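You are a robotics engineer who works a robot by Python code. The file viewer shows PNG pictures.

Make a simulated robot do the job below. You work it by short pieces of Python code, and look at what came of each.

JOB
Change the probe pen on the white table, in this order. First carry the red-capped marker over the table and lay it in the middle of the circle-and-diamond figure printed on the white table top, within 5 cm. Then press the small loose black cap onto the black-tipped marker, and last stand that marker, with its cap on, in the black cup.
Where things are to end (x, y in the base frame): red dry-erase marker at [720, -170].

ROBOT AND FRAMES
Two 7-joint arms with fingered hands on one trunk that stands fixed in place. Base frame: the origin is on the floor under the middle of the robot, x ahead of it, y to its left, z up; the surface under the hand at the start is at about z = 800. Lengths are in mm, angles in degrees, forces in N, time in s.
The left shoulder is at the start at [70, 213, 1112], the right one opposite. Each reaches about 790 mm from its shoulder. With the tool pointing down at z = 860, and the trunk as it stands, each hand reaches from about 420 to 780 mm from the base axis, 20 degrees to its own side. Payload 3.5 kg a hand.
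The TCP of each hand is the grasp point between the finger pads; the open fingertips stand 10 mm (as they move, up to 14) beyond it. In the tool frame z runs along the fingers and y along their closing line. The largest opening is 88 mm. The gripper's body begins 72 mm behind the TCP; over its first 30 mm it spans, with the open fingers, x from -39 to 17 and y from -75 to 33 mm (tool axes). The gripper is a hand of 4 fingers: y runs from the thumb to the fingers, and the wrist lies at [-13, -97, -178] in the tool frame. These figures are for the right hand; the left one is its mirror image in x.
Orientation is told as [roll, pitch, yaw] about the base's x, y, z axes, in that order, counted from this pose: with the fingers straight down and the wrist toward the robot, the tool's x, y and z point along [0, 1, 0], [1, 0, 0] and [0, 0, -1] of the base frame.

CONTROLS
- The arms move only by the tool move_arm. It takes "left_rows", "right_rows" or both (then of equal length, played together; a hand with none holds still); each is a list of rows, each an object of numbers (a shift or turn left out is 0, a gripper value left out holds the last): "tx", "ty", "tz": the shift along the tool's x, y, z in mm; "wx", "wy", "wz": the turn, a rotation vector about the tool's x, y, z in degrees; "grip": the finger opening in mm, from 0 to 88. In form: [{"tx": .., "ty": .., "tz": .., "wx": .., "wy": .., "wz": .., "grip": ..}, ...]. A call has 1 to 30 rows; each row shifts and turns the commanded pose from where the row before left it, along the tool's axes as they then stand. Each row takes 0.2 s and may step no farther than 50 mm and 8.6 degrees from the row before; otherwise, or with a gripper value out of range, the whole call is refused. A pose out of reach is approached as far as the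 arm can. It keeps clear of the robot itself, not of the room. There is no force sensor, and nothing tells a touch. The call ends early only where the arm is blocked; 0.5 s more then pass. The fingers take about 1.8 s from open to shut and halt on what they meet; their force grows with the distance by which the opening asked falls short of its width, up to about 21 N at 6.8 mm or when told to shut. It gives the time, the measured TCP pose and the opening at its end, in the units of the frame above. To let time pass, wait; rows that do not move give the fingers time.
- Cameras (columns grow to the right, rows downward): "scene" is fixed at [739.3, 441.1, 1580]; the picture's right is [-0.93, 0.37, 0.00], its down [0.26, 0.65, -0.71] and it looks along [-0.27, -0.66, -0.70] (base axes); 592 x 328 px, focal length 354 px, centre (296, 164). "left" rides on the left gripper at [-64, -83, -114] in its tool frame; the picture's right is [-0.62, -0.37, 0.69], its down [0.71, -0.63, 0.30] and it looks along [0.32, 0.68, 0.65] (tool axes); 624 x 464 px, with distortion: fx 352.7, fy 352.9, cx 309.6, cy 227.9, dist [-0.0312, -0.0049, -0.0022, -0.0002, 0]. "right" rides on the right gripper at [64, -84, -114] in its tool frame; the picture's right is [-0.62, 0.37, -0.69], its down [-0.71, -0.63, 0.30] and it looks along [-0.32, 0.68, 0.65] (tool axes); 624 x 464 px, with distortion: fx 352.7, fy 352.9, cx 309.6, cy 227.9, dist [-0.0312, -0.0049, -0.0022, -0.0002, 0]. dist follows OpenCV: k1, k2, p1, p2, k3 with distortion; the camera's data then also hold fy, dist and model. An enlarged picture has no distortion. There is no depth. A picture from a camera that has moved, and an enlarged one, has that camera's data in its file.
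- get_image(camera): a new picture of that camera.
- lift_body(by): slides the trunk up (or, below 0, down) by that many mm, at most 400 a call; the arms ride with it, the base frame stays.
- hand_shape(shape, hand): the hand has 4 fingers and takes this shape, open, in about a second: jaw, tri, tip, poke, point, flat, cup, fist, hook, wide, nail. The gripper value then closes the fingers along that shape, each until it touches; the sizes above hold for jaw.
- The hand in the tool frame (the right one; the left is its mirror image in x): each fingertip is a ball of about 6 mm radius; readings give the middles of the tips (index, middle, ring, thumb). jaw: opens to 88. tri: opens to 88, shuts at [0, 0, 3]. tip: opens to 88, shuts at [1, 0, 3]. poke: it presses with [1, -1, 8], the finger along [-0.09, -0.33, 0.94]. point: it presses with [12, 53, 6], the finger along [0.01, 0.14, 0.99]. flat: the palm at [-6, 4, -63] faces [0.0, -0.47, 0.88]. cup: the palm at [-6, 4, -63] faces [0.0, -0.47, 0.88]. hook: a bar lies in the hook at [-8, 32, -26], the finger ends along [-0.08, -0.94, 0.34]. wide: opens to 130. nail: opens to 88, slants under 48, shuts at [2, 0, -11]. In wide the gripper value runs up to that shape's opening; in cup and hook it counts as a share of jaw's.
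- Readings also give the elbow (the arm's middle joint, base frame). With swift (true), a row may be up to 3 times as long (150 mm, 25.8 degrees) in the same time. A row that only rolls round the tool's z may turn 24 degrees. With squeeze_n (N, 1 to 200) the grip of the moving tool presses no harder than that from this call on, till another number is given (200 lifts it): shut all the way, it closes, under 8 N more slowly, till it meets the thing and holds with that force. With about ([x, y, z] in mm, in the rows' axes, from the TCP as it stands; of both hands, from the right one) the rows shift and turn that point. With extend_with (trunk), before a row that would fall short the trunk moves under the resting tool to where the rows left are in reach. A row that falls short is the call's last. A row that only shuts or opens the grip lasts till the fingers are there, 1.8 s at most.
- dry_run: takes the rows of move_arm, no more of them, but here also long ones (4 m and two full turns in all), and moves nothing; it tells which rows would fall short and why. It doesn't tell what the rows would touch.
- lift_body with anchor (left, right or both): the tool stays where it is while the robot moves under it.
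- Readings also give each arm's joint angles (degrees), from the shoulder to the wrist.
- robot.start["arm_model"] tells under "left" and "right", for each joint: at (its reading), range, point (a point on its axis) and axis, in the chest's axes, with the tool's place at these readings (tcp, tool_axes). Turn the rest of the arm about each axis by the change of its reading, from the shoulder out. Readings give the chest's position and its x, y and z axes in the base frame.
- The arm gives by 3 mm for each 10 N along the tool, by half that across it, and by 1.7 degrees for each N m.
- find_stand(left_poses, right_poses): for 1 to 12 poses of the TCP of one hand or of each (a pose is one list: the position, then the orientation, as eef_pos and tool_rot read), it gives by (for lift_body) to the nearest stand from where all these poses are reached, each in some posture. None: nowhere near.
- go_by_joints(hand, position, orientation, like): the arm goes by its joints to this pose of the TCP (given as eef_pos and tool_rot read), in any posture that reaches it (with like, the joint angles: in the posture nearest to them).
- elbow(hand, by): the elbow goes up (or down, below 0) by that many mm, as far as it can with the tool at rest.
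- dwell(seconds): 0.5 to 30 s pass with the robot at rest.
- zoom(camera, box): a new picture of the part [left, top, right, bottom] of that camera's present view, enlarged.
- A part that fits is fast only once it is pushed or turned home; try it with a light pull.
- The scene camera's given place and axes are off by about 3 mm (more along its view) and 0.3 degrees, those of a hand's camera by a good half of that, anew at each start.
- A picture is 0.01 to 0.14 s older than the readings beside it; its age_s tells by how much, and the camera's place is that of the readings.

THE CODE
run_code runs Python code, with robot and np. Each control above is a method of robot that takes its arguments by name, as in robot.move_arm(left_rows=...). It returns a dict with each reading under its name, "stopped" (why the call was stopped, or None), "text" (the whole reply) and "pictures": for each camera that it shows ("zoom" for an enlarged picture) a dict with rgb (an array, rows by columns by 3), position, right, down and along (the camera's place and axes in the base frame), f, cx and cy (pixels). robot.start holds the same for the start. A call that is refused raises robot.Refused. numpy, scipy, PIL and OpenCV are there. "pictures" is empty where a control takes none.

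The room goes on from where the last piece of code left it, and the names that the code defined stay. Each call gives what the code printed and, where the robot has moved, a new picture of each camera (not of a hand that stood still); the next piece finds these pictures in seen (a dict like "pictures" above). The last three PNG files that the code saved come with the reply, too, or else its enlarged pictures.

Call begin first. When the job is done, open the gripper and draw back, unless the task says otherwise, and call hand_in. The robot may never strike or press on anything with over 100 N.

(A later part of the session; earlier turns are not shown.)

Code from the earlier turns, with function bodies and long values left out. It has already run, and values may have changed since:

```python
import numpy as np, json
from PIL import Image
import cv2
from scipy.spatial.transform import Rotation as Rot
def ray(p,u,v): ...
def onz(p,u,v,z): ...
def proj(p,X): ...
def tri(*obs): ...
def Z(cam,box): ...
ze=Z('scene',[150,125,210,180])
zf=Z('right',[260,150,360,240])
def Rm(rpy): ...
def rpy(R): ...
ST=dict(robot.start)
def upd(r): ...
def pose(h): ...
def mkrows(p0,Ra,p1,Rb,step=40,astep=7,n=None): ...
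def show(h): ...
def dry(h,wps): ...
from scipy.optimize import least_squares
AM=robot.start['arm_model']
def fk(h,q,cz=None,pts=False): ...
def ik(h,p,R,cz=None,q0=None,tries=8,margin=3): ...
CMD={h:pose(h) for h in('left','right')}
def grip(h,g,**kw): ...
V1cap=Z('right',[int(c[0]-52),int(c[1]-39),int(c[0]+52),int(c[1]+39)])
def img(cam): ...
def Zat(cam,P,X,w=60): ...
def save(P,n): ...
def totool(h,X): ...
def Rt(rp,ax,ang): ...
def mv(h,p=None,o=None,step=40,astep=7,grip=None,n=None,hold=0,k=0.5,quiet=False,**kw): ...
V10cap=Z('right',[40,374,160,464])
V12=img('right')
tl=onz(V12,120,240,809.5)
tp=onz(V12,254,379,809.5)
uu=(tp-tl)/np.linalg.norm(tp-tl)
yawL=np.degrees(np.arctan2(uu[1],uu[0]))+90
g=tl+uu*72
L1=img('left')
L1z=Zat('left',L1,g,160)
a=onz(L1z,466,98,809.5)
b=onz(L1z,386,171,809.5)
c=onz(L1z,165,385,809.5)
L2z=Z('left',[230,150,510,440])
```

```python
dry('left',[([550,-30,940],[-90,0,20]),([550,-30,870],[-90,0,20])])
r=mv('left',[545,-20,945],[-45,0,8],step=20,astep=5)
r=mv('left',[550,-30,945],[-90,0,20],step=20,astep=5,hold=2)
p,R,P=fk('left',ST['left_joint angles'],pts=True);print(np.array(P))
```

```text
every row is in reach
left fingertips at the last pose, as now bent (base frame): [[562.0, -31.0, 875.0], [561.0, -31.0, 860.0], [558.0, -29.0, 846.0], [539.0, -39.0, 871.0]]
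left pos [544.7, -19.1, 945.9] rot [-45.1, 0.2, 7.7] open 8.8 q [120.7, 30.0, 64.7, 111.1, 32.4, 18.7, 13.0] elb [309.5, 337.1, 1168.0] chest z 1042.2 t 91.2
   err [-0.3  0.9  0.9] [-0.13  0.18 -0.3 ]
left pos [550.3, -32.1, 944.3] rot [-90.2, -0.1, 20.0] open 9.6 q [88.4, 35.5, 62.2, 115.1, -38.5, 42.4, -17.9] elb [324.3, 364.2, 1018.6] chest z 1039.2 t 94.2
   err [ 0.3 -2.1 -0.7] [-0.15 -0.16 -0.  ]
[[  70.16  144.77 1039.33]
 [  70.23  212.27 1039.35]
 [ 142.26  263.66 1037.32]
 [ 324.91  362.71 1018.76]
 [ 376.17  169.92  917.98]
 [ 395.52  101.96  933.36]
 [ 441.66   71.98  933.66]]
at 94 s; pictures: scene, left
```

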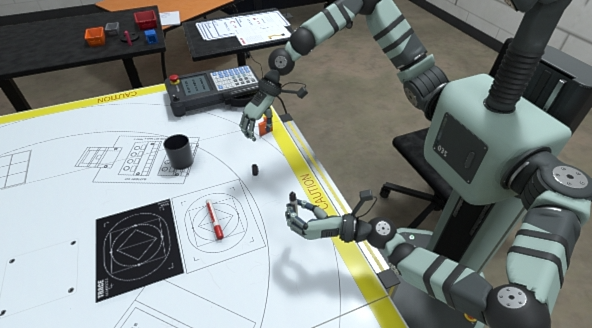

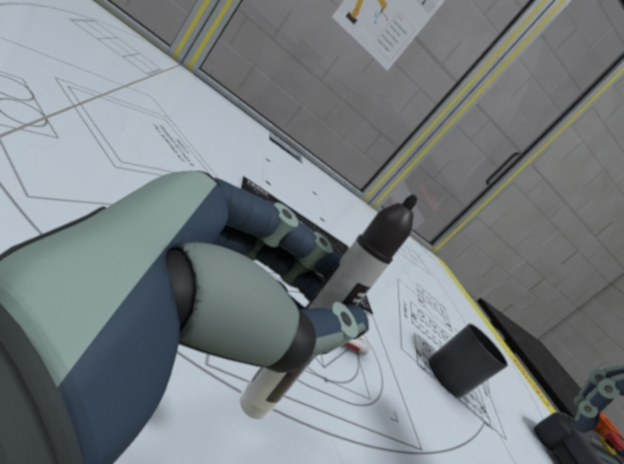

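```python
L3=img('left');L3z=Z('left',[230,150,510,440]);save(L3z,'a.png')
Sc=img('scene');S13=Zat('scene',Sc,[550,-30,945],50);save(S13,'b.png')
R13=img('right');print(proj(R13,[550,-30,945]))
def scan(h,p,R,cz,n=14):
    lo=np.array(AM[h]['range'])[:,0]+3;hi=np.array(AM[h]['range'])[:,1]-3
    for q3 in np.arange(20,101,13):
        def f(q):
            a,B=fk(h,q,cz);return np.r_[a-p,200*Rot.from_matrix(B@R.T).as_rotvec(),q[2]-q3]
        s=np.array(ST[h+'_joint angles']);r=least_squares(f,np.clip(s,lo+.01,hi-.01),bounds=(lo,hi),max_nfev=60)
        P=fk(h,r.x,cz,True)[2]
        print(round(np.linalg.norm(r.fun),1),r.x.round(0),'elb',P[3].round(0),'j5',P[4].round(0),'wr',P[5].round(0))
for p,o in (([550,-30,870],[-90,0,20]),([490,-30,870],[-90,0,30])):
    print(p,o);scan('left',np.array(p,float),Rm(o),1040)
```

```text
[  32.05 -228.38]
[550, -30, 870] [-90, 0, 20]
0.0 [ 99.  10.  20. 103. -72.  51.  -4.] elb [ 363.  254. 1061.] j5 [391. 176. 854.] wr [398. 104. 857.]
0.0 [ 93.  20.  33. 104. -64.  45. -12.] elb [ 355.  296. 1032.] j5 [382. 174. 847.] wr [398. 104. 857.]
0.0 [ 86.  27.  46. 105. -56.  39. -19.] elb [ 341.  326. 1000.] j5 [375. 171. 843.] wr [398. 104. 857.]
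0.0 [ 77.  32.  59. 106. -49.  35. -25.] elb [324. 346. 967.] j5 [369. 168. 840.] wr [398. 104. 857.]
0.0 [ 68.  35.  72. 107. -43.  32. -31.] elb [306. 358. 935.] j5 [365. 165. 838.] wr [398. 104. 857.]
0.0 [ 58.  36.  85. 107. -36.  29. -36.] elb [287. 362. 904.] j5 [361. 162. 836.] wr [398. 104. 857.]
0.0 [ 49.  35.  98. 108. -29.  27. -42.] elb [267. 360. 874.] j5 [358. 160. 835.] wr [398. 104. 857.]
[490, -30, 870] [-90, 0, 30]
27.1 [ 87.  20.  37. 117. -81.  54. -38.] elb [ 353.  295. 1003.] j5 [317. 151. 836.] wr [335.  90. 870.]
18.8 [ 79.  23.  45. 117. -81.  50. -47.] elb [341. 308. 968.] j5 [304. 142. 824.] wr [329.  87. 863.]
10.1 [ 72.  25.  53. 117. -81.  48. -55.] elb [329. 314. 938.] j5 [292. 131. 816.] wr [324.  82. 859.]
1.1 [ 66.  25.  60. 117. -81.  46. -62.] elb [317. 316. 912.] j5 [281. 119. 812.] wr [318.  76. 858.]
0.0 [ 56.  28.  72. 118. -73.  42. -65.] elb [292. 328. 880.] j5 [276. 115. 813.] wr [317.  76. 857.]
0.0 [ 46.  30.  85. 119. -64.  39. -69.] elb [262. 333. 849.] j5 [272. 113. 815.] wr [317.  76. 857.]
0.0 [ 35.  29.  98. 120. -55.  36. -73.] elb [231. 330. 820.] j5 [268. 110. 817.] wr [317.  76. 857.]
at 94 s; pictures: a.png, b.png
```

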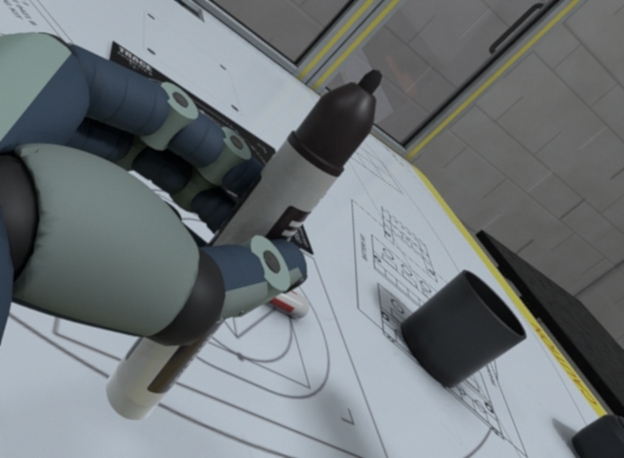

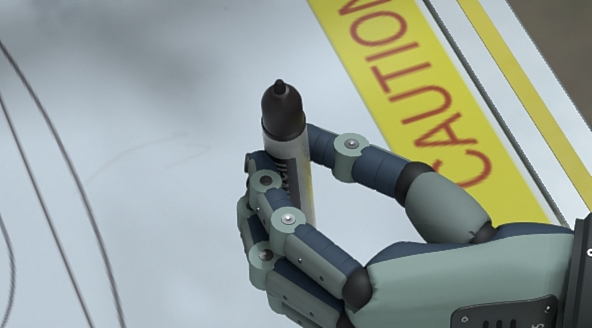

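```python
a,e=tri((L3z,377,73),(S13,279,82));print(a,e,totool('left',a))
b,e=tri((L3z,311,158),(S13,284,128));print(b,e,totool('left',b),np.linalg.norm(a-b))
o,d=ray(L3z,130,403);ts=np.linspace(150,260,1101);X=o+ts[:,None]*d;i=np.argmin(np.abs(np.linalg.norm(X-a,axis=1)-123.5));print(X[i],totool('left',X[i]),proj(S13,X[i]))
print('cup rim',tri((L3z,494,305),(ze,273,101),(zf,415,185)))
print('edge',[onz(S13,*q,800) for q in [(307,0),(425,0),(485,0),(560,225),(592,190)]])
def scan(h,p,R,cz,q3s=(25,40,55)):
    lo=np.array(AM[h]['range'])[:,0]+3;hi=np.array(AM[h]['range'])[:,1]-3
    for q3 in q3s:
        def f(q):
            a,B=fk(h,q,cz);return np.r_[a-p,200*Rot.from_matrix(B@R.T).as_rotvec(),q[2]-q3]
        s=np.array(ST[h+'_joint angles']);r=least_squares(f,np.clip(s,lo+.01,hi-.01),bounds=(lo,hi),max_nfev=60)
        P=fk(h,r.x,cz,True)[2]
        print('  ',round(np.linalg.norm(r.fun),1),r.x.round(0),'elb',P[3].round(0),'j5',P[4].round(0),'wr',P[5].round(0))
for p,o,cz in (([500,-60,870],[-90,0,10],1040),([500,-60,870],[-90,0,10],1110),([480,-60,870],[-90,0,0],1110),([560,-60,870],[-90,0,0],1110),([560,-60,870],[-90,0,20],1110)):
    print(p,o,cz);scan('left',np.array(p,float),Rm(o),cz)
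```

```text
[557.5  -33.58 996.77] [0.9, 0.9] [-52.45   6.35   4.03]
[555.04 -35.53 967.71] [1.3, 1.3] [-23.38   3.32   4.92] 29.23805750814027
[537.74 -40.75 875.07] [ 69.21 -14.88   3.59] [319.48 247.56]
cup rim (array([ 770.17, -438.94,  882.72]), [7.0, 3.5, 4.4])
edge [array([ 463.31, -238.5 ,  800.  ]), array([ 407.34, -216.  ,  800.  ]), array([ 378.89, -204.56,  800.  ]), array([408.2 , -62.49, 800.  ]), array([384.99, -75.14, 800.  ])]
[500, -60, 870] [-90, 0, 10] 1040
   0.0 [ 96.  14.  25. 108. -72.  41. -13.] elb [ 361.  269. 1047.] j5 [365. 169. 847.] wr [374.  98. 857.]
   0.0 [ 89.  24.  40. 110. -60.  34. -20.] elb [ 347.  315. 1011.] j5 [356. 167. 843.] wr [374.  98. 857.]
   0.0 [ 79.  31.  55. 111. -50.  30. -26.] elb [327. 344. 973.] j5 [350. 165. 842.] wr [374.  98. 857.]
[500, -60, 870] [-90, 0, 10] 1110
   0.0 [ 83.  12.  25.  95. -75.  37. -14.] elb [ 357.  259. 1051.] j5 [360. 168. 847.] wr [374.  98. 857.]
   0.0 [ 77.  21.  40.  98. -64.  29. -21.] elb [ 340.  300. 1023.] j5 [349. 165. 845.] wr [374.  98. 857.]
   0.0 [ 68.  27.  55.  99. -54.  22. -28.] elb [317. 327. 993.] j5 [341. 162. 844.] wr [374.  98. 857.]
[480, -60, 870] [-90, 0, 0] 1110
   0.0 [ 84.  15.  25.  96. -71.  24. -11.] elb [ 354.  277. 1056.] j5 [366. 188. 852.] wr [383. 118. 857.]
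   0.0 [ 78.  24.  40.  98. -59.  16. -18.] elb [ 336.  316. 1031.] j5 [357. 185. 851.] wr [383. 118. 857.]
   0.0 [ 70.  31.  55.  99. -48.  11. -25.] elb [ 313.  343. 1002.] j5 [350. 182. 852.] wr [383. 118. 857.]
[560, -60, 870] [-90, 0, 0] 1110
   0.0 [ 85.  11.  25.  75. -63.  20.   9.] elb [ 359.  256. 1057.] j5 [441. 187. 861.] wr [463. 118. 857.]
   0.0 [ 80.  18.  40.  77. -54.  11.   0.] elb [ 348.  287. 1036.] j5 [431. 183. 857.] wr [463. 118. 857.]
   0.0 [ 73.  24.  55.  80. -44.   4.  -8.] elb [ 332.  310. 1012.] j5 [424. 179. 857.] wr [463. 118. 857.]
[560, -60, 870] [-90, 0, 20] 1110
   0.0 [ 85.   6.  25.  86. -67.  49.  -2.] elb [ 361.  233. 1058.] j5 [398. 146. 855.] wr [408.  74. 857.]
   0.0 [ 78.  15.  40.  87. -61.  40. -12.] elb [ 349.  269. 1028.] j5 [386. 142. 847.] wr [408.  74. 857.]
   0.0 [ 70.  21.  55.  89. -55.  32. -22.] elb [331. 295. 995.] j5 [376. 137. 843.] wr [408.  74. 857.]
at 94 s; pictures: none, as the robot has not moved
```

```python
r=upd(robot.hand_shape(shape='tri',hand='right'));print(r['right_fingertips'],r['right_opening'])
r=mv('right',[571,-302,920],[0,0,70],step=20,astep=6,grip=44)
r=mv('right',[571,-302,866],None,step=18,hold=3)
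print(ST['right_fingertips'])
V14=img('right');V14z=Zat('right',V14,[571,-302,820],60);save(V14z,'a.png')
L4=img('left');L4cap=Zat('left',L4,[571,-302,820],60);save(L4cap,'b.png')
```

```text
[[7.0, 46.7, 3.4], [-7.4, 49.4, 3.0], [-21.1, -5.9, -43.0], [-0.1, -49.6, 1.4]] 82.5
right pos [571.4, -300.9, 919.9] rot [0.1, 0.3, 70.0] open 44.2 q [133.9, 36.1, 15.5, 70.6, -1.7, -60.8, -85.4] elb [265.4, -382.6, 1184.6] chest z 1038.5 t 98.1
   err [ 0.4  1.1 -0.1] [-0.25  0.2  -0.  ]
right pos [570.5, -300.9, 865.7] rot [-0.2, -0.2, 70.0] open 44.2 q [128.3, 37.5, 15.0, 72.5, -4.5, -54.7, -87.6] elb [273.2, -387.4, 1166.2] chest z 1038.5 t 99.3
   err [-0.5  1.1 -0.3] [ 0.12 -0.26 -0.  ]
[[7.2, 28.3, 3.1], [-7.1, 28.0, 2.9], [-20.7, -6.1, -46.0], [0.1, -29.3, 2.8]]
at 99 s; pictures: scene, right, a.png, b.png
```

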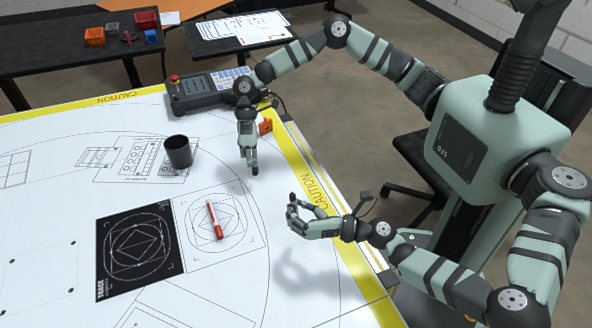

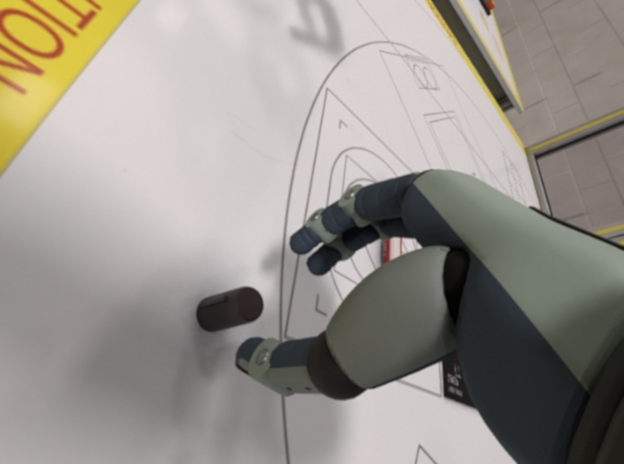

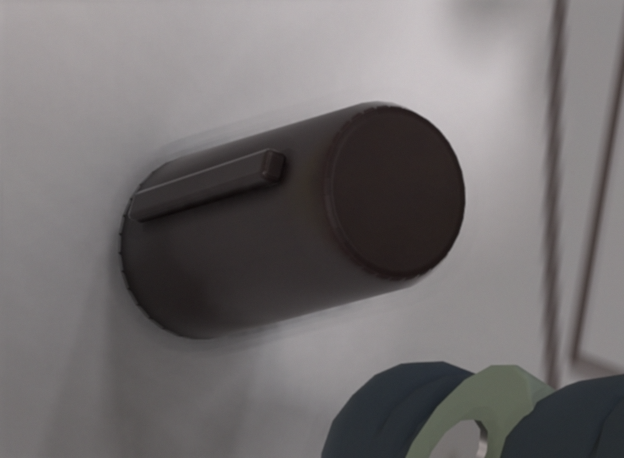

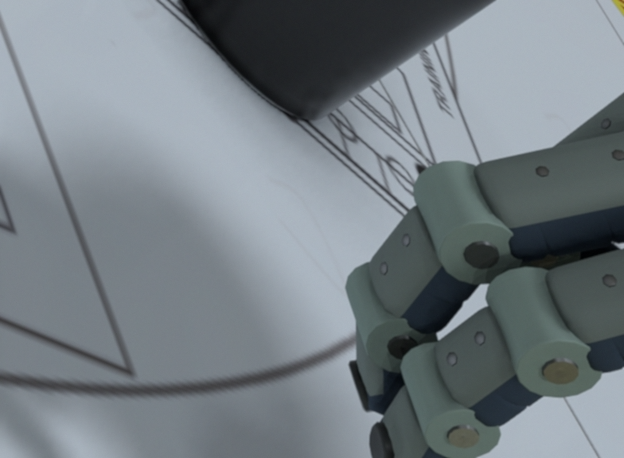

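```python
X,e=tri((V14z,398,191),(V10cap,428,303),(V1cap,386,232));print(X,e)
for z in (833,834,835): print(z,onz(V14z,398,191,z))
def circ(c,ax,r,n=48):
    ax=np.array(ax,float);ax/=np.linalg.norm(ax);a=np.cross(ax,[1,0,0.01]);a/=np.linalg.norm(a);b=np.cross(ax,a)
    return [np.array(c)+r*(a*np.cos(t)+b*np.sin(t)) for t in np.linspace(0,2*np.pi,n)]
def overlay(P,curves,name,gamma=1.0):
    im=(255*(P['rgb']/255.)**gamma).astype(np.uint8).copy()
    for c in curves:
        pts=np.array([proj(P,x) for x in c]);cv2.polylines(im,[np.round(pts*8).astype(np.int32)],False,(0,255,0),1,cv2.LINE_AA,3)
    Image.fromarray(im).save(name)
c=onz(V14z,398,191,834)
overlay(V14z,[circ(c,[0,0,1],8.8),circ([c[0],c[1],800],[0,0,1],10.5)],'a.png',0.6)
```

```text
[ 570.13 -301.88  835.79] [1.3, 1.9, 1.2]
833 [ 571.53 -299.53  833.  ]
834 [ 570.91 -299.92  834.  ]
835 [ 570.28 -300.32  835.  ]
at 99 s; pictures: a.png
```

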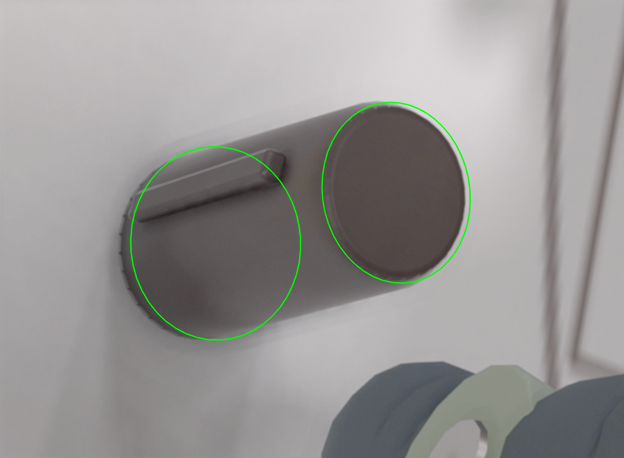

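```python
r=mv('right',[570.3,-301.2,838],None,step=14,hold=1,k=0.3)
r=mv('right',[570.2,-301.0,825],None,step=5,hold=2,k=0.3)
V15=img('right');save(Zat('right',V15,[570,-301,820],90),'a.png')
grip('right',26);grip('right',0,squeeze_n=6);grip('right',0,squeeze_n=20)
r=mv('right',[570.2,-301.0,850],None,step=8,k=0.3)
r=mv('right',[570.2,-301.0,900],None,step=20,hold=2)
print(ST['right_fingertips'])
V16=img('right');V16z=Z('right',[190,230,370,364]);save(V16z,'b.png')
```

```text
right pos [571.3, -301.5, 837.3] rot [-0.2, -0.2, 70.0] open 44.2 q [124.7, 37.6, 15.3, 72.2, -6.0, -52.3, -88.4] elb [281.4, -387.9, 1152.2] chest z 1037.0 t 100.1
   err [ 1.  -0.3 -0.7] [ 0.12 -0.26 -0.  ]
right pos [569.8, -302.1, 826.5] rot [-0.2, -0.2, 70.0] open 44.2 q [123.3, 37.8, 15.2, 72.4, -6.6, -51.1, -88.9] elb [284.1, -387.7, 1146.2] chest z 1037.0 t 101.2
   err [-0.4 -1.1  1.5] [ 0.12 -0.26 -0.  ]
right open 25.3 tips [[7.5, 18.7, 3.6], [-7.0, 17.6, 2.6], [-20.6, -5.4, -47.4], [-0.3, -19.3, 1.8]] pos [569.9, -302.1, 826.7] [-0.2, -0.2, 70.0] None
right open 13.3 tips [[8.4, 12.7, 3.5], [-6.8, 12.1, 3.0], [-21.5, -6.5, -48.4], [-0.3, -13.8, 1.9]] pos [569.9, -302.1, 826.7] [-0.2, -0.2, 70.0] None
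right open 11.7 tips [[8.0, 10.7, 2.6], [-7.7, 11.3, 2.8], [-21.1, -6.1, -51.1], [0.2, -11.7, 2.2]] pos [569.9, -302.0, 826.8] [-0.2, -0.2, 70.0] None
right pos [568.6, -301.6, 849.3] rot [-0.2, -0.2, 70.0] open 10.4 q [126.7, 37.5, 14.6, 72.9, -5.9, -53.1, -87.8] elb [276.3, -386.7, 1158.5] chest z 1037.0 t 105.6
   err [-1.6 -0.6 -0.7] [ 0.12 -0.26 -0.  ]
right pos [571.0, -301.1, 902.5] rot [0.0, 0.3, 70.0] open 9.4 q [132.4, 36.2, 14.1, 71.7, -4.2, -58.4, -85.0] elb [271.2, -380.9, 1180.2] chest z 1037.0 t 106.8
   err [ 0.8 -0.1  2.5] [-0.28  0.1   0.  ]
[[9.2, 10.8, 3.2], [-7.1, 10.2, 2.7], [-21.5, -4.3, -55.1], [2.1, -11.9, 1.1]]
at 107 s; pictures: scene, right, a.png, b.png
```

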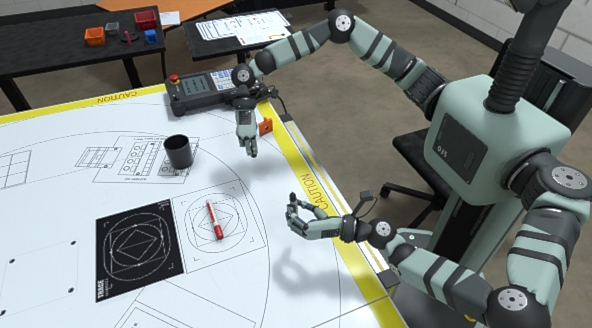

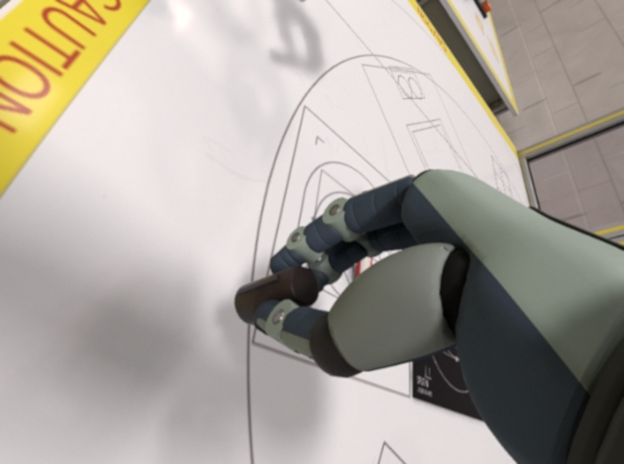

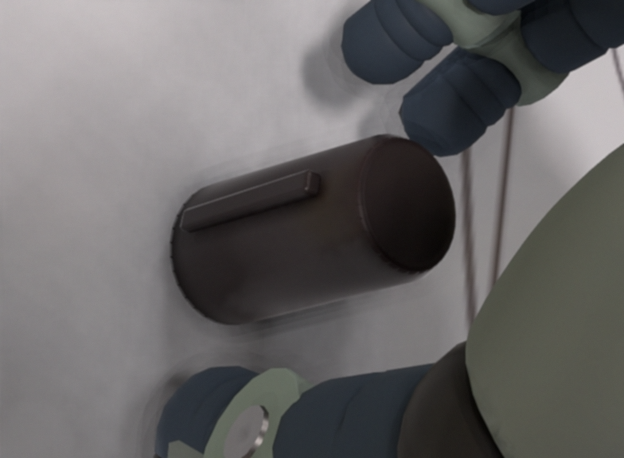

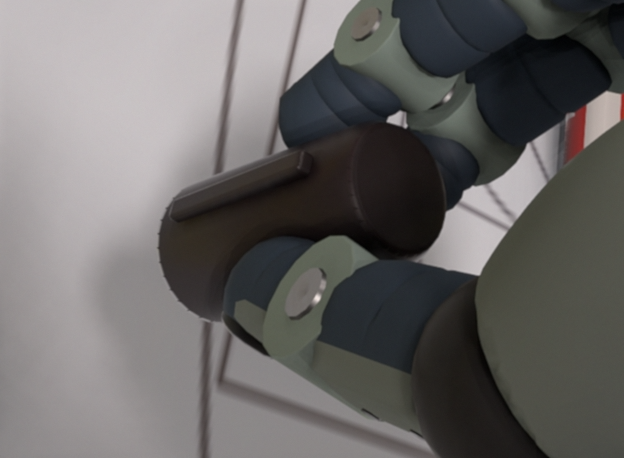

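```python
r=mv('left',[535,-50,945],[-87,0,10],step=15,astep=4,hold=1)
r=upd(robot.elbow(hand='left',by=60));show('left')
r=mv('left',[535,-50,892],None,step=12,hold=2)
p,R,P=fk('left',ST['left_joint angles'],pts=True);print(np.array(P))
print(ST['left_fingertips'],ST['right_fingertips'])
```

```text
left pos [535.5, -48.8, 944.3] rot [-87.1, 0.1, 10.2] open 8.8 q [93.0, 36.7, 61.4, 114.7, -28.5, 32.5, -10.6] elb [325.1, 369.2, 1037.5] chest z 1037.0 t 107.8
   err [ 0.5  1.2 -0.7] [-0.12  0.08  0.2 ]
left pos [534.7, -49.4, 945.3] rot [-87.1, 0.2, 10.0] open 8.9 q [107.0, 28.0, 41.2, 113.9, -40.9, 35.9, -1.5] elb [335.9, 334.3, 1099.5] chest z 1038.0 t 108.9
left pos [535.8, -52.7, 891.1] rot [-87.1, 0.1, 10.0] open 8.9 q [97.8, 25.1, 39.2, 108.2, -49.2, 34.1, -8.1] elb [345.8, 322.5, 1055.2] chest z 1037.9 t 110.4
   err [ 0.8 -2.7 -0.9] [-0.12  0.08  0.  ]
[[  70.16  144.77 1038.03]
 [  70.22  212.27 1038.05]
 [ 149.64  249.81 1048.91]
 [ 345.75  320.78 1053.17]
 [ 389.61  177.37  887.46]
 [ 406.09  106.99  889.53]
 [ 446.38   69.59  887.39]]
[[-4.7, 10.7, 2.9], [9.3, 10.0, 2.8], [23.6, 9.0, 0.2], [0.4, -13.2, 3.1]] [[8.3, 9.7, 3.5], [-7.1, 10.2, 2.7], [-21.5, -4.3, -55.1], [-1.6, -12.0, 2.2]]
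at 110 s; pictures: scene, left
```

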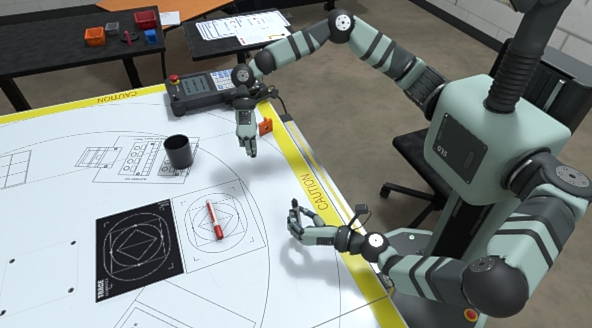

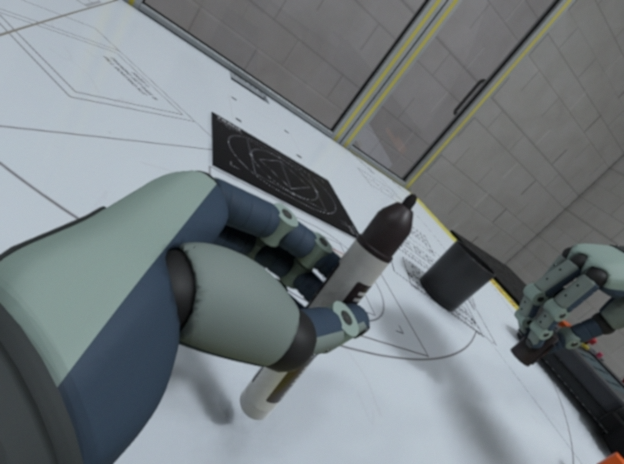

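```python
r=mv('right',[560,-230,985],[0,0,70],step=22)
r=mv('right',[545,-100,985],[0,0,70],step=22,hold=3)
R17=img('right');R17z=Zat('right',R17,[535,-50,885],110);save(R17z,'a.png')
L17=img('left');L17z=Z('left',[230,130,530,430]);save(L17z,'b.png')
L17c=Zat('left',L17,[545,-100,978],70);save(L17c,'c.png')
PR17=pose('right');PL17=pose('left')
```

```text
right pos [559.1, -229.5, 985.3] rot [0.1, 0.4, 69.9] open 9.3 q [142.6, 31.1, 20.3, 77.8, 2.7, -58.9, -77.3] elb [247.0, -356.7, 1227.1] chest z 1037.8 t 112.1
   err [-0.9  0.5  0.3] [-0.34  0.23 -0.1 ]
right pos [545.2, -99.5, 986.2] rot [0.3, -0.1, 70.0] open 9.4 q [142.3, 22.4, 30.5, 86.7, 3.6, -46.4, -65.0] elb [261.0, -313.4, 1244.4] chest z 1039.0 t 114.7
   err [0.2 0.5 1.2] [0.2  0.25 0.  ]
at 115 s; pictures: scene, right, a.png, b.png, c.png
```

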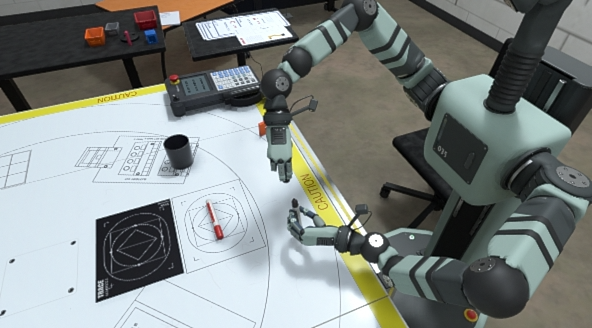

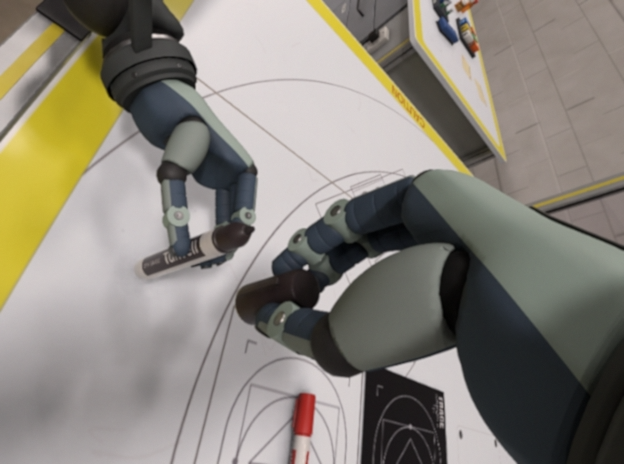

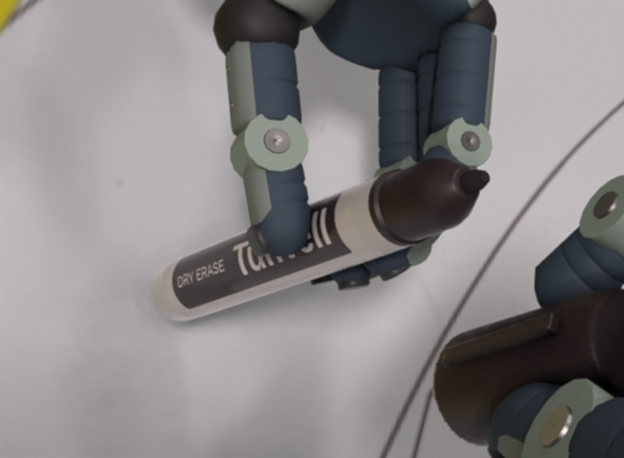

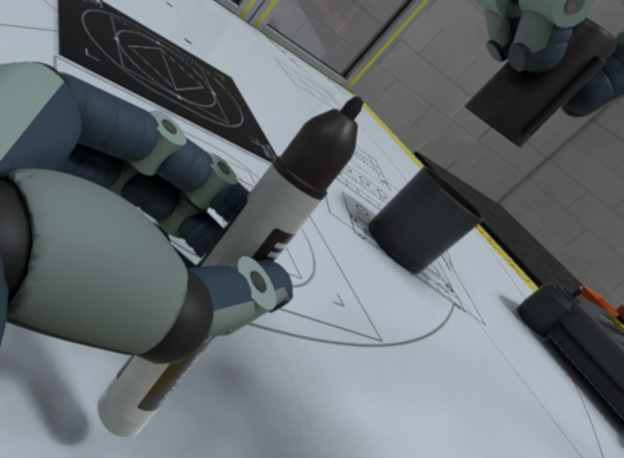

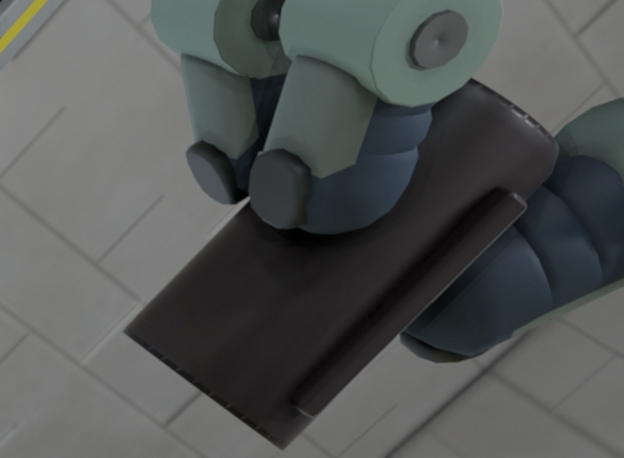

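```python
def plane(P,a,b):
    o,d1=ray(P,*a);_,d2=ray(P,*b);n=np.cross(d1,d2);return n/np.linalg.norm(n)
def midplane(P,e1,e2):
    n1=plane(P,*e1);n2=plane(P,*e2)
    if n1@n2<0:n2=-n2
    n=n1+n2;return n/np.linalg.norm(n)
def axis(n1,n2):
    a=np.cross(n1,n2);a/=np.linalg.norm(a);return a*np.sign(a[2])
def tiltdeg(a): return np.degrees(np.arctan2(a[:2],a[2]))
am=axis(midplane(R17z,[(168,267),(372,179)],[(184,321),(400,246)]),midplane(L17z,[(275,163),(100,402)],[(322,199),(141,431)]))
nib,e=tri((R17z,486,177),(L17z,358,100));tl,e2=tri((R17z,172,294),(L17z,121,415))
print('marker axis',am,tiltdeg(am),'nib',nib,e,'tail',tl,e2,tiltdeg(nib-tl),np.linalg.norm(nib-tl))
R17c=Z('right',[200,235,350,347]);save(R17c,'a.png')
overlay(R17c,[],'a.png',0.6)
overlay(L17z,[circ(nib-am*123.5,am,8.3),circ(nib-am*27,am,9.2)],'b.png',0.8)
overlay(R17z,[circ(nib-am*123.5,am,8.3),circ(nib-am*27,am,9.2)],'c.png',0.8)
```

```text
marker axis [0.12 0.01 0.99] [6.9  0.85] nib [541.73 -53.34 945.42] [1.2, 1.2] tail [525.06 -55.18 820.4 ] [0.1, 0.1] [7.59 0.84] 126.13369203400147
at 115 s; pictures: a.png, b.png, c.png
```

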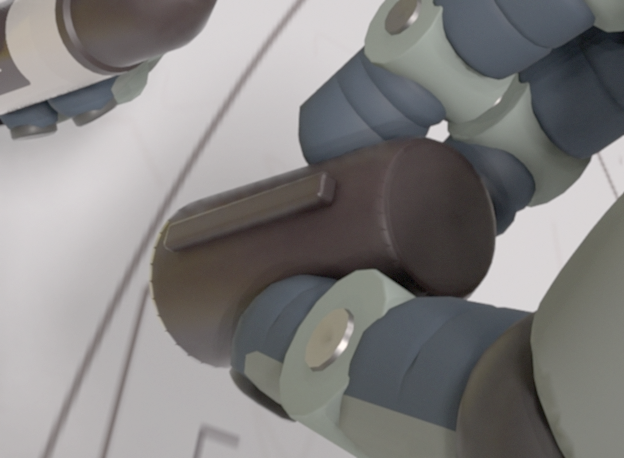

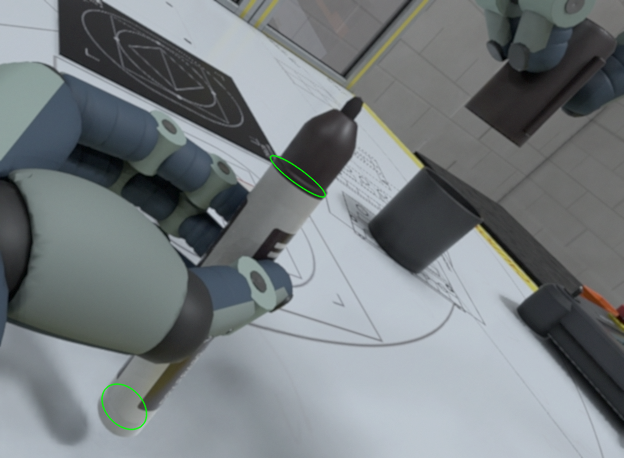

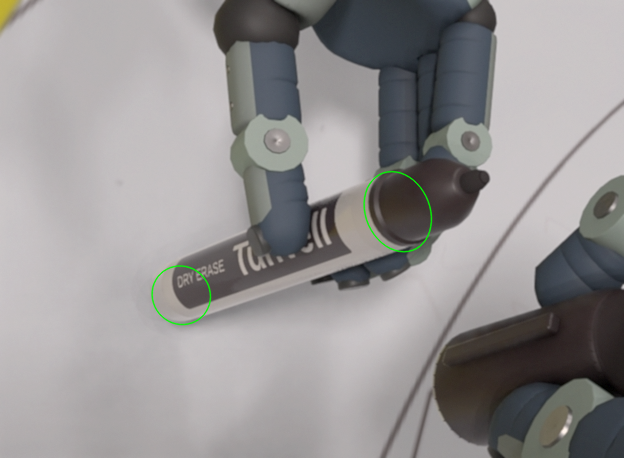

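```python
def curve_dist(P,c,ax,r,pts):
    C=np.array([proj(P,x) for x in circ(c,ax,r,121)]);out=[]
    for p in pts:
        A=C[:-1];B=C[1:];t=np.clip(((p-A)*(B-A)).sum(1)/((B-A)**2).sum(1),0,1);out.append(np.linalg.norm(A+t[:,None]*(B-A)-p,axis=1).min())
    return np.array(out)
def fitcap(obsR,obsL,x0):
    def f(x):
        c=x[:3];ax=np.array([x[3],x[4],1]);ax/=np.linalg.norm(ax);top=c+ax*x[5];res=[]
        P,rim,tc=obsR;res+=list(curve_dist(P,c,ax,x[6],np.array(rim,float)))+list(proj(P,top)-tc)
        P,cs,tc=obsL;off=np.array([0,0,x[7]]);res+=list(proj(P,c+off)-np.mean(cs,0))+list(proj(P,top+off)-tc)
        res+=[(x[6]-10.2)*10,x[7]*0.3]
        return np.array(res)
    r=least_squares(f,x0,x_scale=[1,1,1,.02,.02,1,1,1]);return r.x,r.fun
x,res=fitcap((R17c,[(151,280),(155,245),(168,218),(160,315),(190,352),(225,365)],(441,218)),(L17c,[(124,331),(283,450)],(514,110)),[545,-100,962,0,0,36,10.2,0])
print(x,res)
ac=np.array([x[3],x[4],1]);ac/=np.linalg.norm(ac);mouth=x[:3]
p,R=PR17;capm_t=R.T@(mouth-p);capa_t=R.T@ac;print('tilt',tiltdeg(ac),'tool',capm_t,capa_t)
overlay(R17c,[circ(mouth,ac,x[6]),circ(mouth+ac*x[5],ac,8.2)],'a.png',0.6)
p,R=PL17;nib_t=R.T@(nib-p);ma_t=R.T@((am+(nib-tl)/np.linalg.norm(nib-tl))/2);print(nib_t,ma_t)
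Rl=Rot.from_euler('y',-4.5,degrees=True).as_matrix()@CMD['left'][1]
r=mv('left',[535,-50,885],Rl,step=5,astep=2,hold=2)
p,R,P=fk('left',ST['left_joint angles'],pts=True);print(np.array(P)[3:])
p,R=pose('left');print('tail',p+R@(nib_t-ma_t*125),tiltdeg(R@ma_t))
```

```text
[ 541.54 -101.49  965.18   -0.02   -0.02   37.07    9.91   -5.02] [ 0.19  0.71  0.72  0.5   0.85  0.43  1.53 -0.72 -0.41 -2.24  0.04  1.5
 -2.88 -1.51]
tilt [-1.29 -1.42] tool [ 2.65 -3.15 21.02] [ 0.02 -0.03 -1.  ]
[-53.62   4.29   0.26] [-0.99  0.12 -0.04]
left pos [535.0, -49.7, 884.6] rot [-87.7, -4.3, 10.0] open 8.7 q [94.4, 24.1, 38.3, 105.8, -55.9, 32.7, -15.2] elb [351.5, 316.2, 1035.1] chest z 1039.0 t 115.8
   err [ 0.   0.3 -0.4] [ 0.06  0.14 -0.02]
[[ 347.89  316.29 1037.75]
 [ 387.3   177.88  866.76]
 [ 405.67  108.39  874.69]
 [ 446.05   71.02  875.59]]
tail [529.75 -53.41 813.48] [2.71 0.63]
at 116 s; pictures: scene, left, a.png
```

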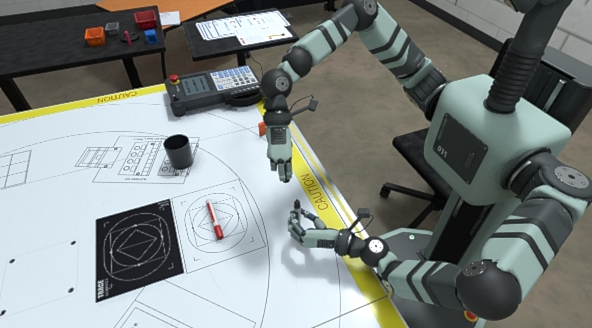

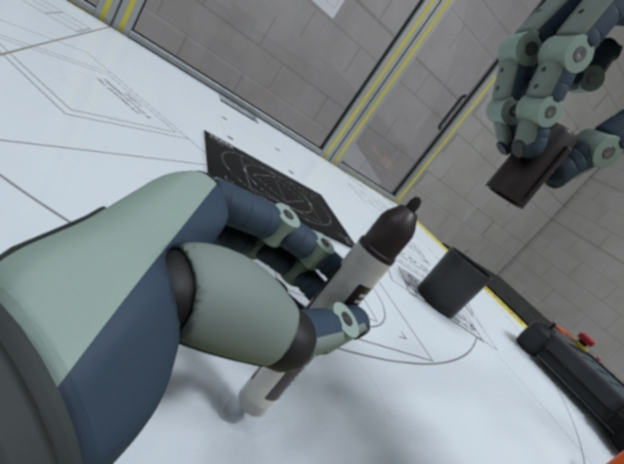

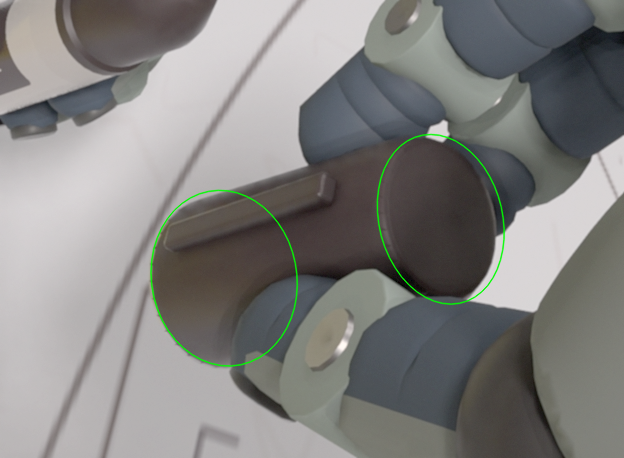

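```python
r=mv('left',[535,-50,870.5],None,step=3.5,hold=1)
p,R=pose('left');nb=p+R@nib_t;ma=R@ma_t;print('nib',nb,tiltdeg(ma))
def align(a,b):
    v=np.cross(a,b);s=np.linalg.norm(v);return Rot.from_rotvec(v/s*np.arctan2(s,a@b)).as_matrix() if s>1e-9 else np.eye(3)
Rr=Rm([0,0,70]);Rr=align(Rr@capa_t,ma)@Rr;print(rpy(Rr))
pr=nb+ma*14-Rr@capm_t;print(pr)
r=mv('right',pr+[0,0,8],Rr,step=15)
r=mv('right',pr,Rr,step=4,hold=2)
def views(X,wr=90,wl=110):
    Rp=img('right');Rz=Zat('right',Rp,X,wr);Lp=img('left');Lz=Zat('left',Lp,X,wl);return Rp,Rz,Lp,Lz
R18,R18z,L18,L18z=views(nb+[0,0,-15],110,120);overlay(R18z,[],'a.png',0.7);overlay(L18z,[],'b.png',0.7)
```

```text
left pos [534.9, -49.7, 871.6] rot [-87.8, -4.5, 10.0] open 9.6 q [92.1, 23.4, 37.9, 103.8, -57.5, 31.8, -16.0] elb [348.1, 316.3, 1026.3] chest z 1039.0 t 117.3
   err [-0.1  0.3  1.1] [-0.   -0.07 -0.03]
nib [535.37 -51.97 925.34] [2.5 0.7]
[ 3.14  3.18 70.12]
[541.02 -49.04 959.96]
right pos [540.7, -47.6, 966.0] rot [3.0, 3.2, 70.1] open 10.0 q [137.4, 15.8, 36.4, 83.2, 7.8, -46.2, -60.9] elb [281.2, -277.3, 1234.9] chest z 1037.9 t 118.6
   err [-0.32  1.44 -1.96] [-0.07 -0.12 -0.01]
right pos [541.7, -49.5, 960.5] rot [3.1, 3.1, 70.0] open 10.3 q [136.8, 16.0, 36.0, 83.7, 7.4, -45.2, -61.4] elb [283.5, -276.8, 1233.4] chest z 1037.9 t 119.6
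   err [ 0.68 -0.46  0.54] [ 0.06 -0.06 -0.12]
at 120 s; pictures: scene, right, left, a.png, b.png
```

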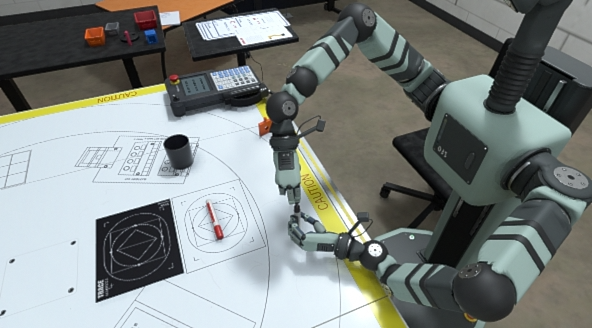

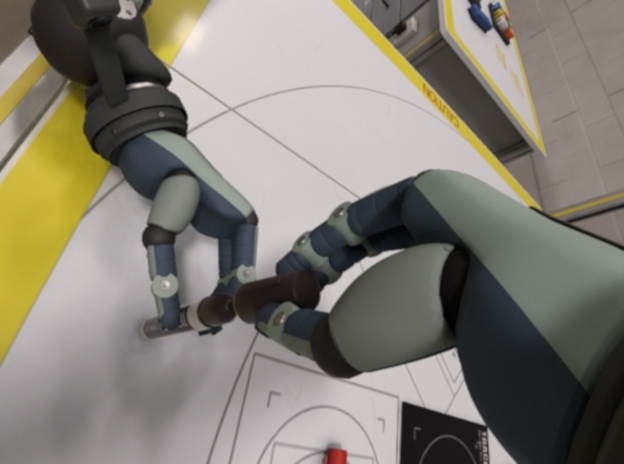

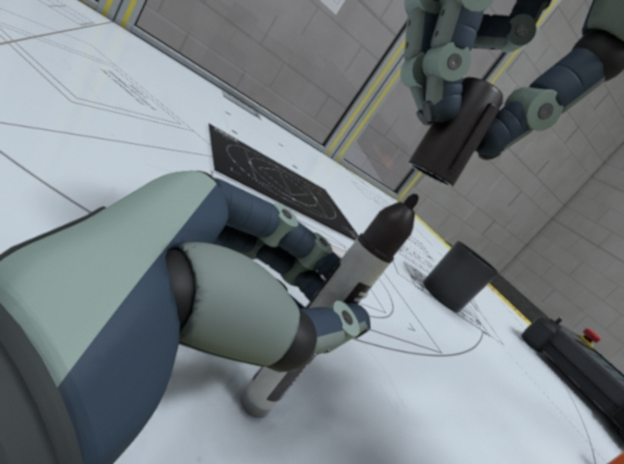

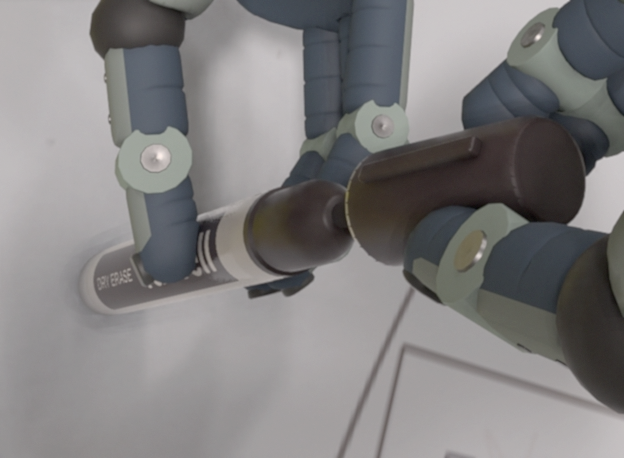

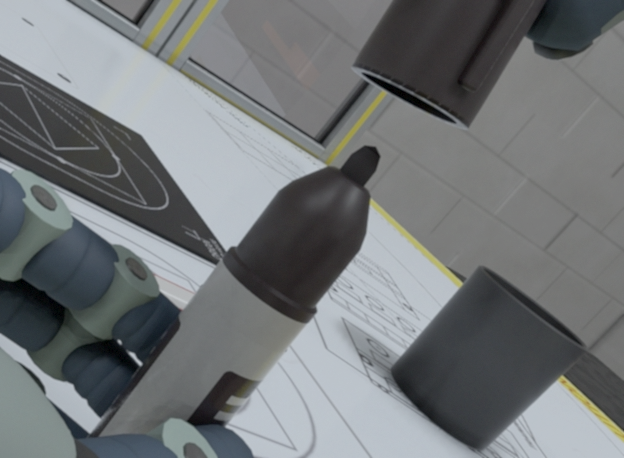

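```python
L18c=Z('left',[385,65,545,195]);overlay(L18c,[],'a.png',0.7)
L18m=Z('left',[200,180,460,430]);overlay(L18m,[],'b.png',0.7)
R18c=Z('right',[200,245,330,342]);overlay(R18c,[],'c.png',0.55)
```

```text
at 120 s; pictures: a.png, b.png, c.png
```

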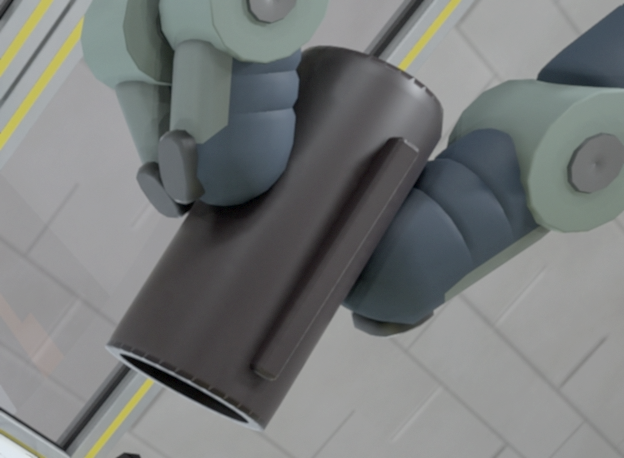

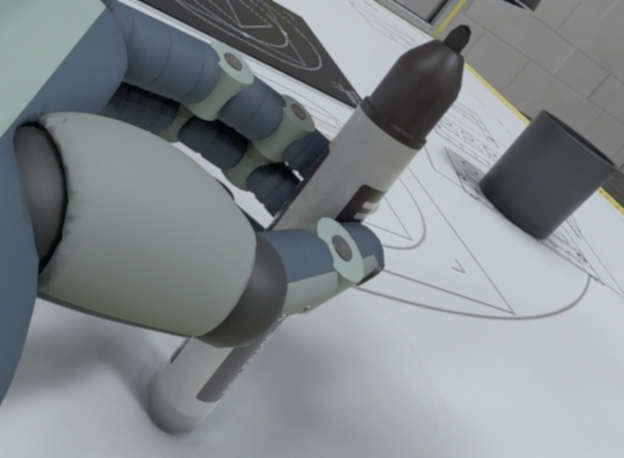

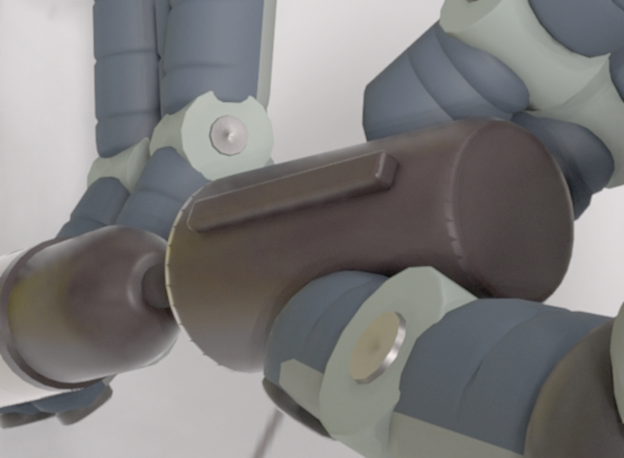

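```python
def fitrim(P,rim,c0,ax,r):
    # centre's ray from rim points
    o=np.array(P['position']);d0=np.linalg.norm(c0-o)
    def cen(x):
        oo,d=ray(P,*x[:2]);return oo+d*x[2]
    s=least_squares(lambda x:np.r_[curve_dist(P,cen(x),ax,r,np.array(rim,float)),(x[2]-d0)*0.3],np.r_[proj(P,c0),d0]);return s.x,s.fun
p,R=pose('right');m0=p+R@capm_t
xr,fr=fitrim(R18c,[(166,270),(170,235),(185,203),(170,305),(190,340),(225,367),(250,371)],m0,R@capa_t,10.0);print(xr,fr)
nRc=plane(R18c,xr[:2],(516,211));nLc=midplane(L18c,[(108,345),(188,212)],[(264,429),(441,135)])
nRm=plane(R18z,(108,283),(342,214));nLm=midplane(L18m,[(357,107),(149,385)],[(421,148),(199,424)])
ac=axis(nRc,nLc);am=axis(nRm,nLm);print('cap',tiltdeg(ac),'marker',tiltdeg(am))
mouth,e=tri((R18c,*xr[:2]),(L18c,185.5,388));print('mouth',mouth,e)
nib,e=tri((R18z,342,214),(L18z,354,176));print('nib base',nib,e)
def onaxis(nR,oR,nL,oL,z): return np.linalg.solve(np.array([nR,nL,[0,0,1]]),[nR@oR,nL@oL,z])
oR=R18z['position'];oL=L18z['position']
for z in (mouth[2],900): print(z,'cap',onaxis(nRc,oR,nLc,oL,z),'marker',onaxis(nRm,oR,nLm,oL,z))
print('tail',tri((R18z,108,283),(L18m,174,409)))
```

```text
[251.76 270.35 173.06] [1.01 0.65 0.13 1.19 0.35 0.56 1.2  1.22]
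cap [9.4  2.81] marker [1.74 0.47]
mouth [536.91 -51.72 935.96] [0.3, 0.3]
nib base [534.59 -51.45 921.48] [0.1, 0.1]
935.9587904608898 cap [536.74 -51.7  935.96] marker [535.33 -51.16 935.96]
900 cap [530.79 -53.47 900.  ] marker [534.24 -51.46 900.  ]
tail (array([530.38, -52.83, 799.78]), [0.2, 0.2])
at 120 s; pictures: none, as the robot has not moved
```

```python
p,R=pose('right');capm_t=R.T@(mouth-p);capa_t=R.T@ac;print(capm_t,capa_t)
Q=align(ac,am);tgt=onaxis(nRm,oR,nLm,oL,931)
Rr=Q@R;pr=tgt-Rr@capm_t;print(pr,rpy(Rr))
r=mv('right',pr,Rr,n=4,hold=2,k=1)
L19c=Z('left',[375,75,535,205]);overlay(L19c,[],'a.png',0.7)
L19m=Z('left',[200,150,490,430]);overlay(L19m,[],'b.png',0.7)
R19c=Z('right',[130,230,330,378]);overlay(R19c,[],'c.png',0.55)
```

```text
[ 2.4  -2.39 24.87] [-0.08  0.05 -1.  ]
[536.65 -49.99 956.03] [-3.3  -1.7  69.91]
right pos [538.5, -49.4, 955.3] rot [-3.1, -1.5, 69.9] open 10.4 q [140.0, 19.5, 35.0, 93.2, 5.5, -33.5, -64.3] elb [274.5, -296.3, 1239.5] chest z 1037.9 t 120.9
   err [ 1.85  0.59 -0.73] [-0.12  0.26 -0.01]
at 121 s; pictures: scene, right, a.png, b.png, c.png
```

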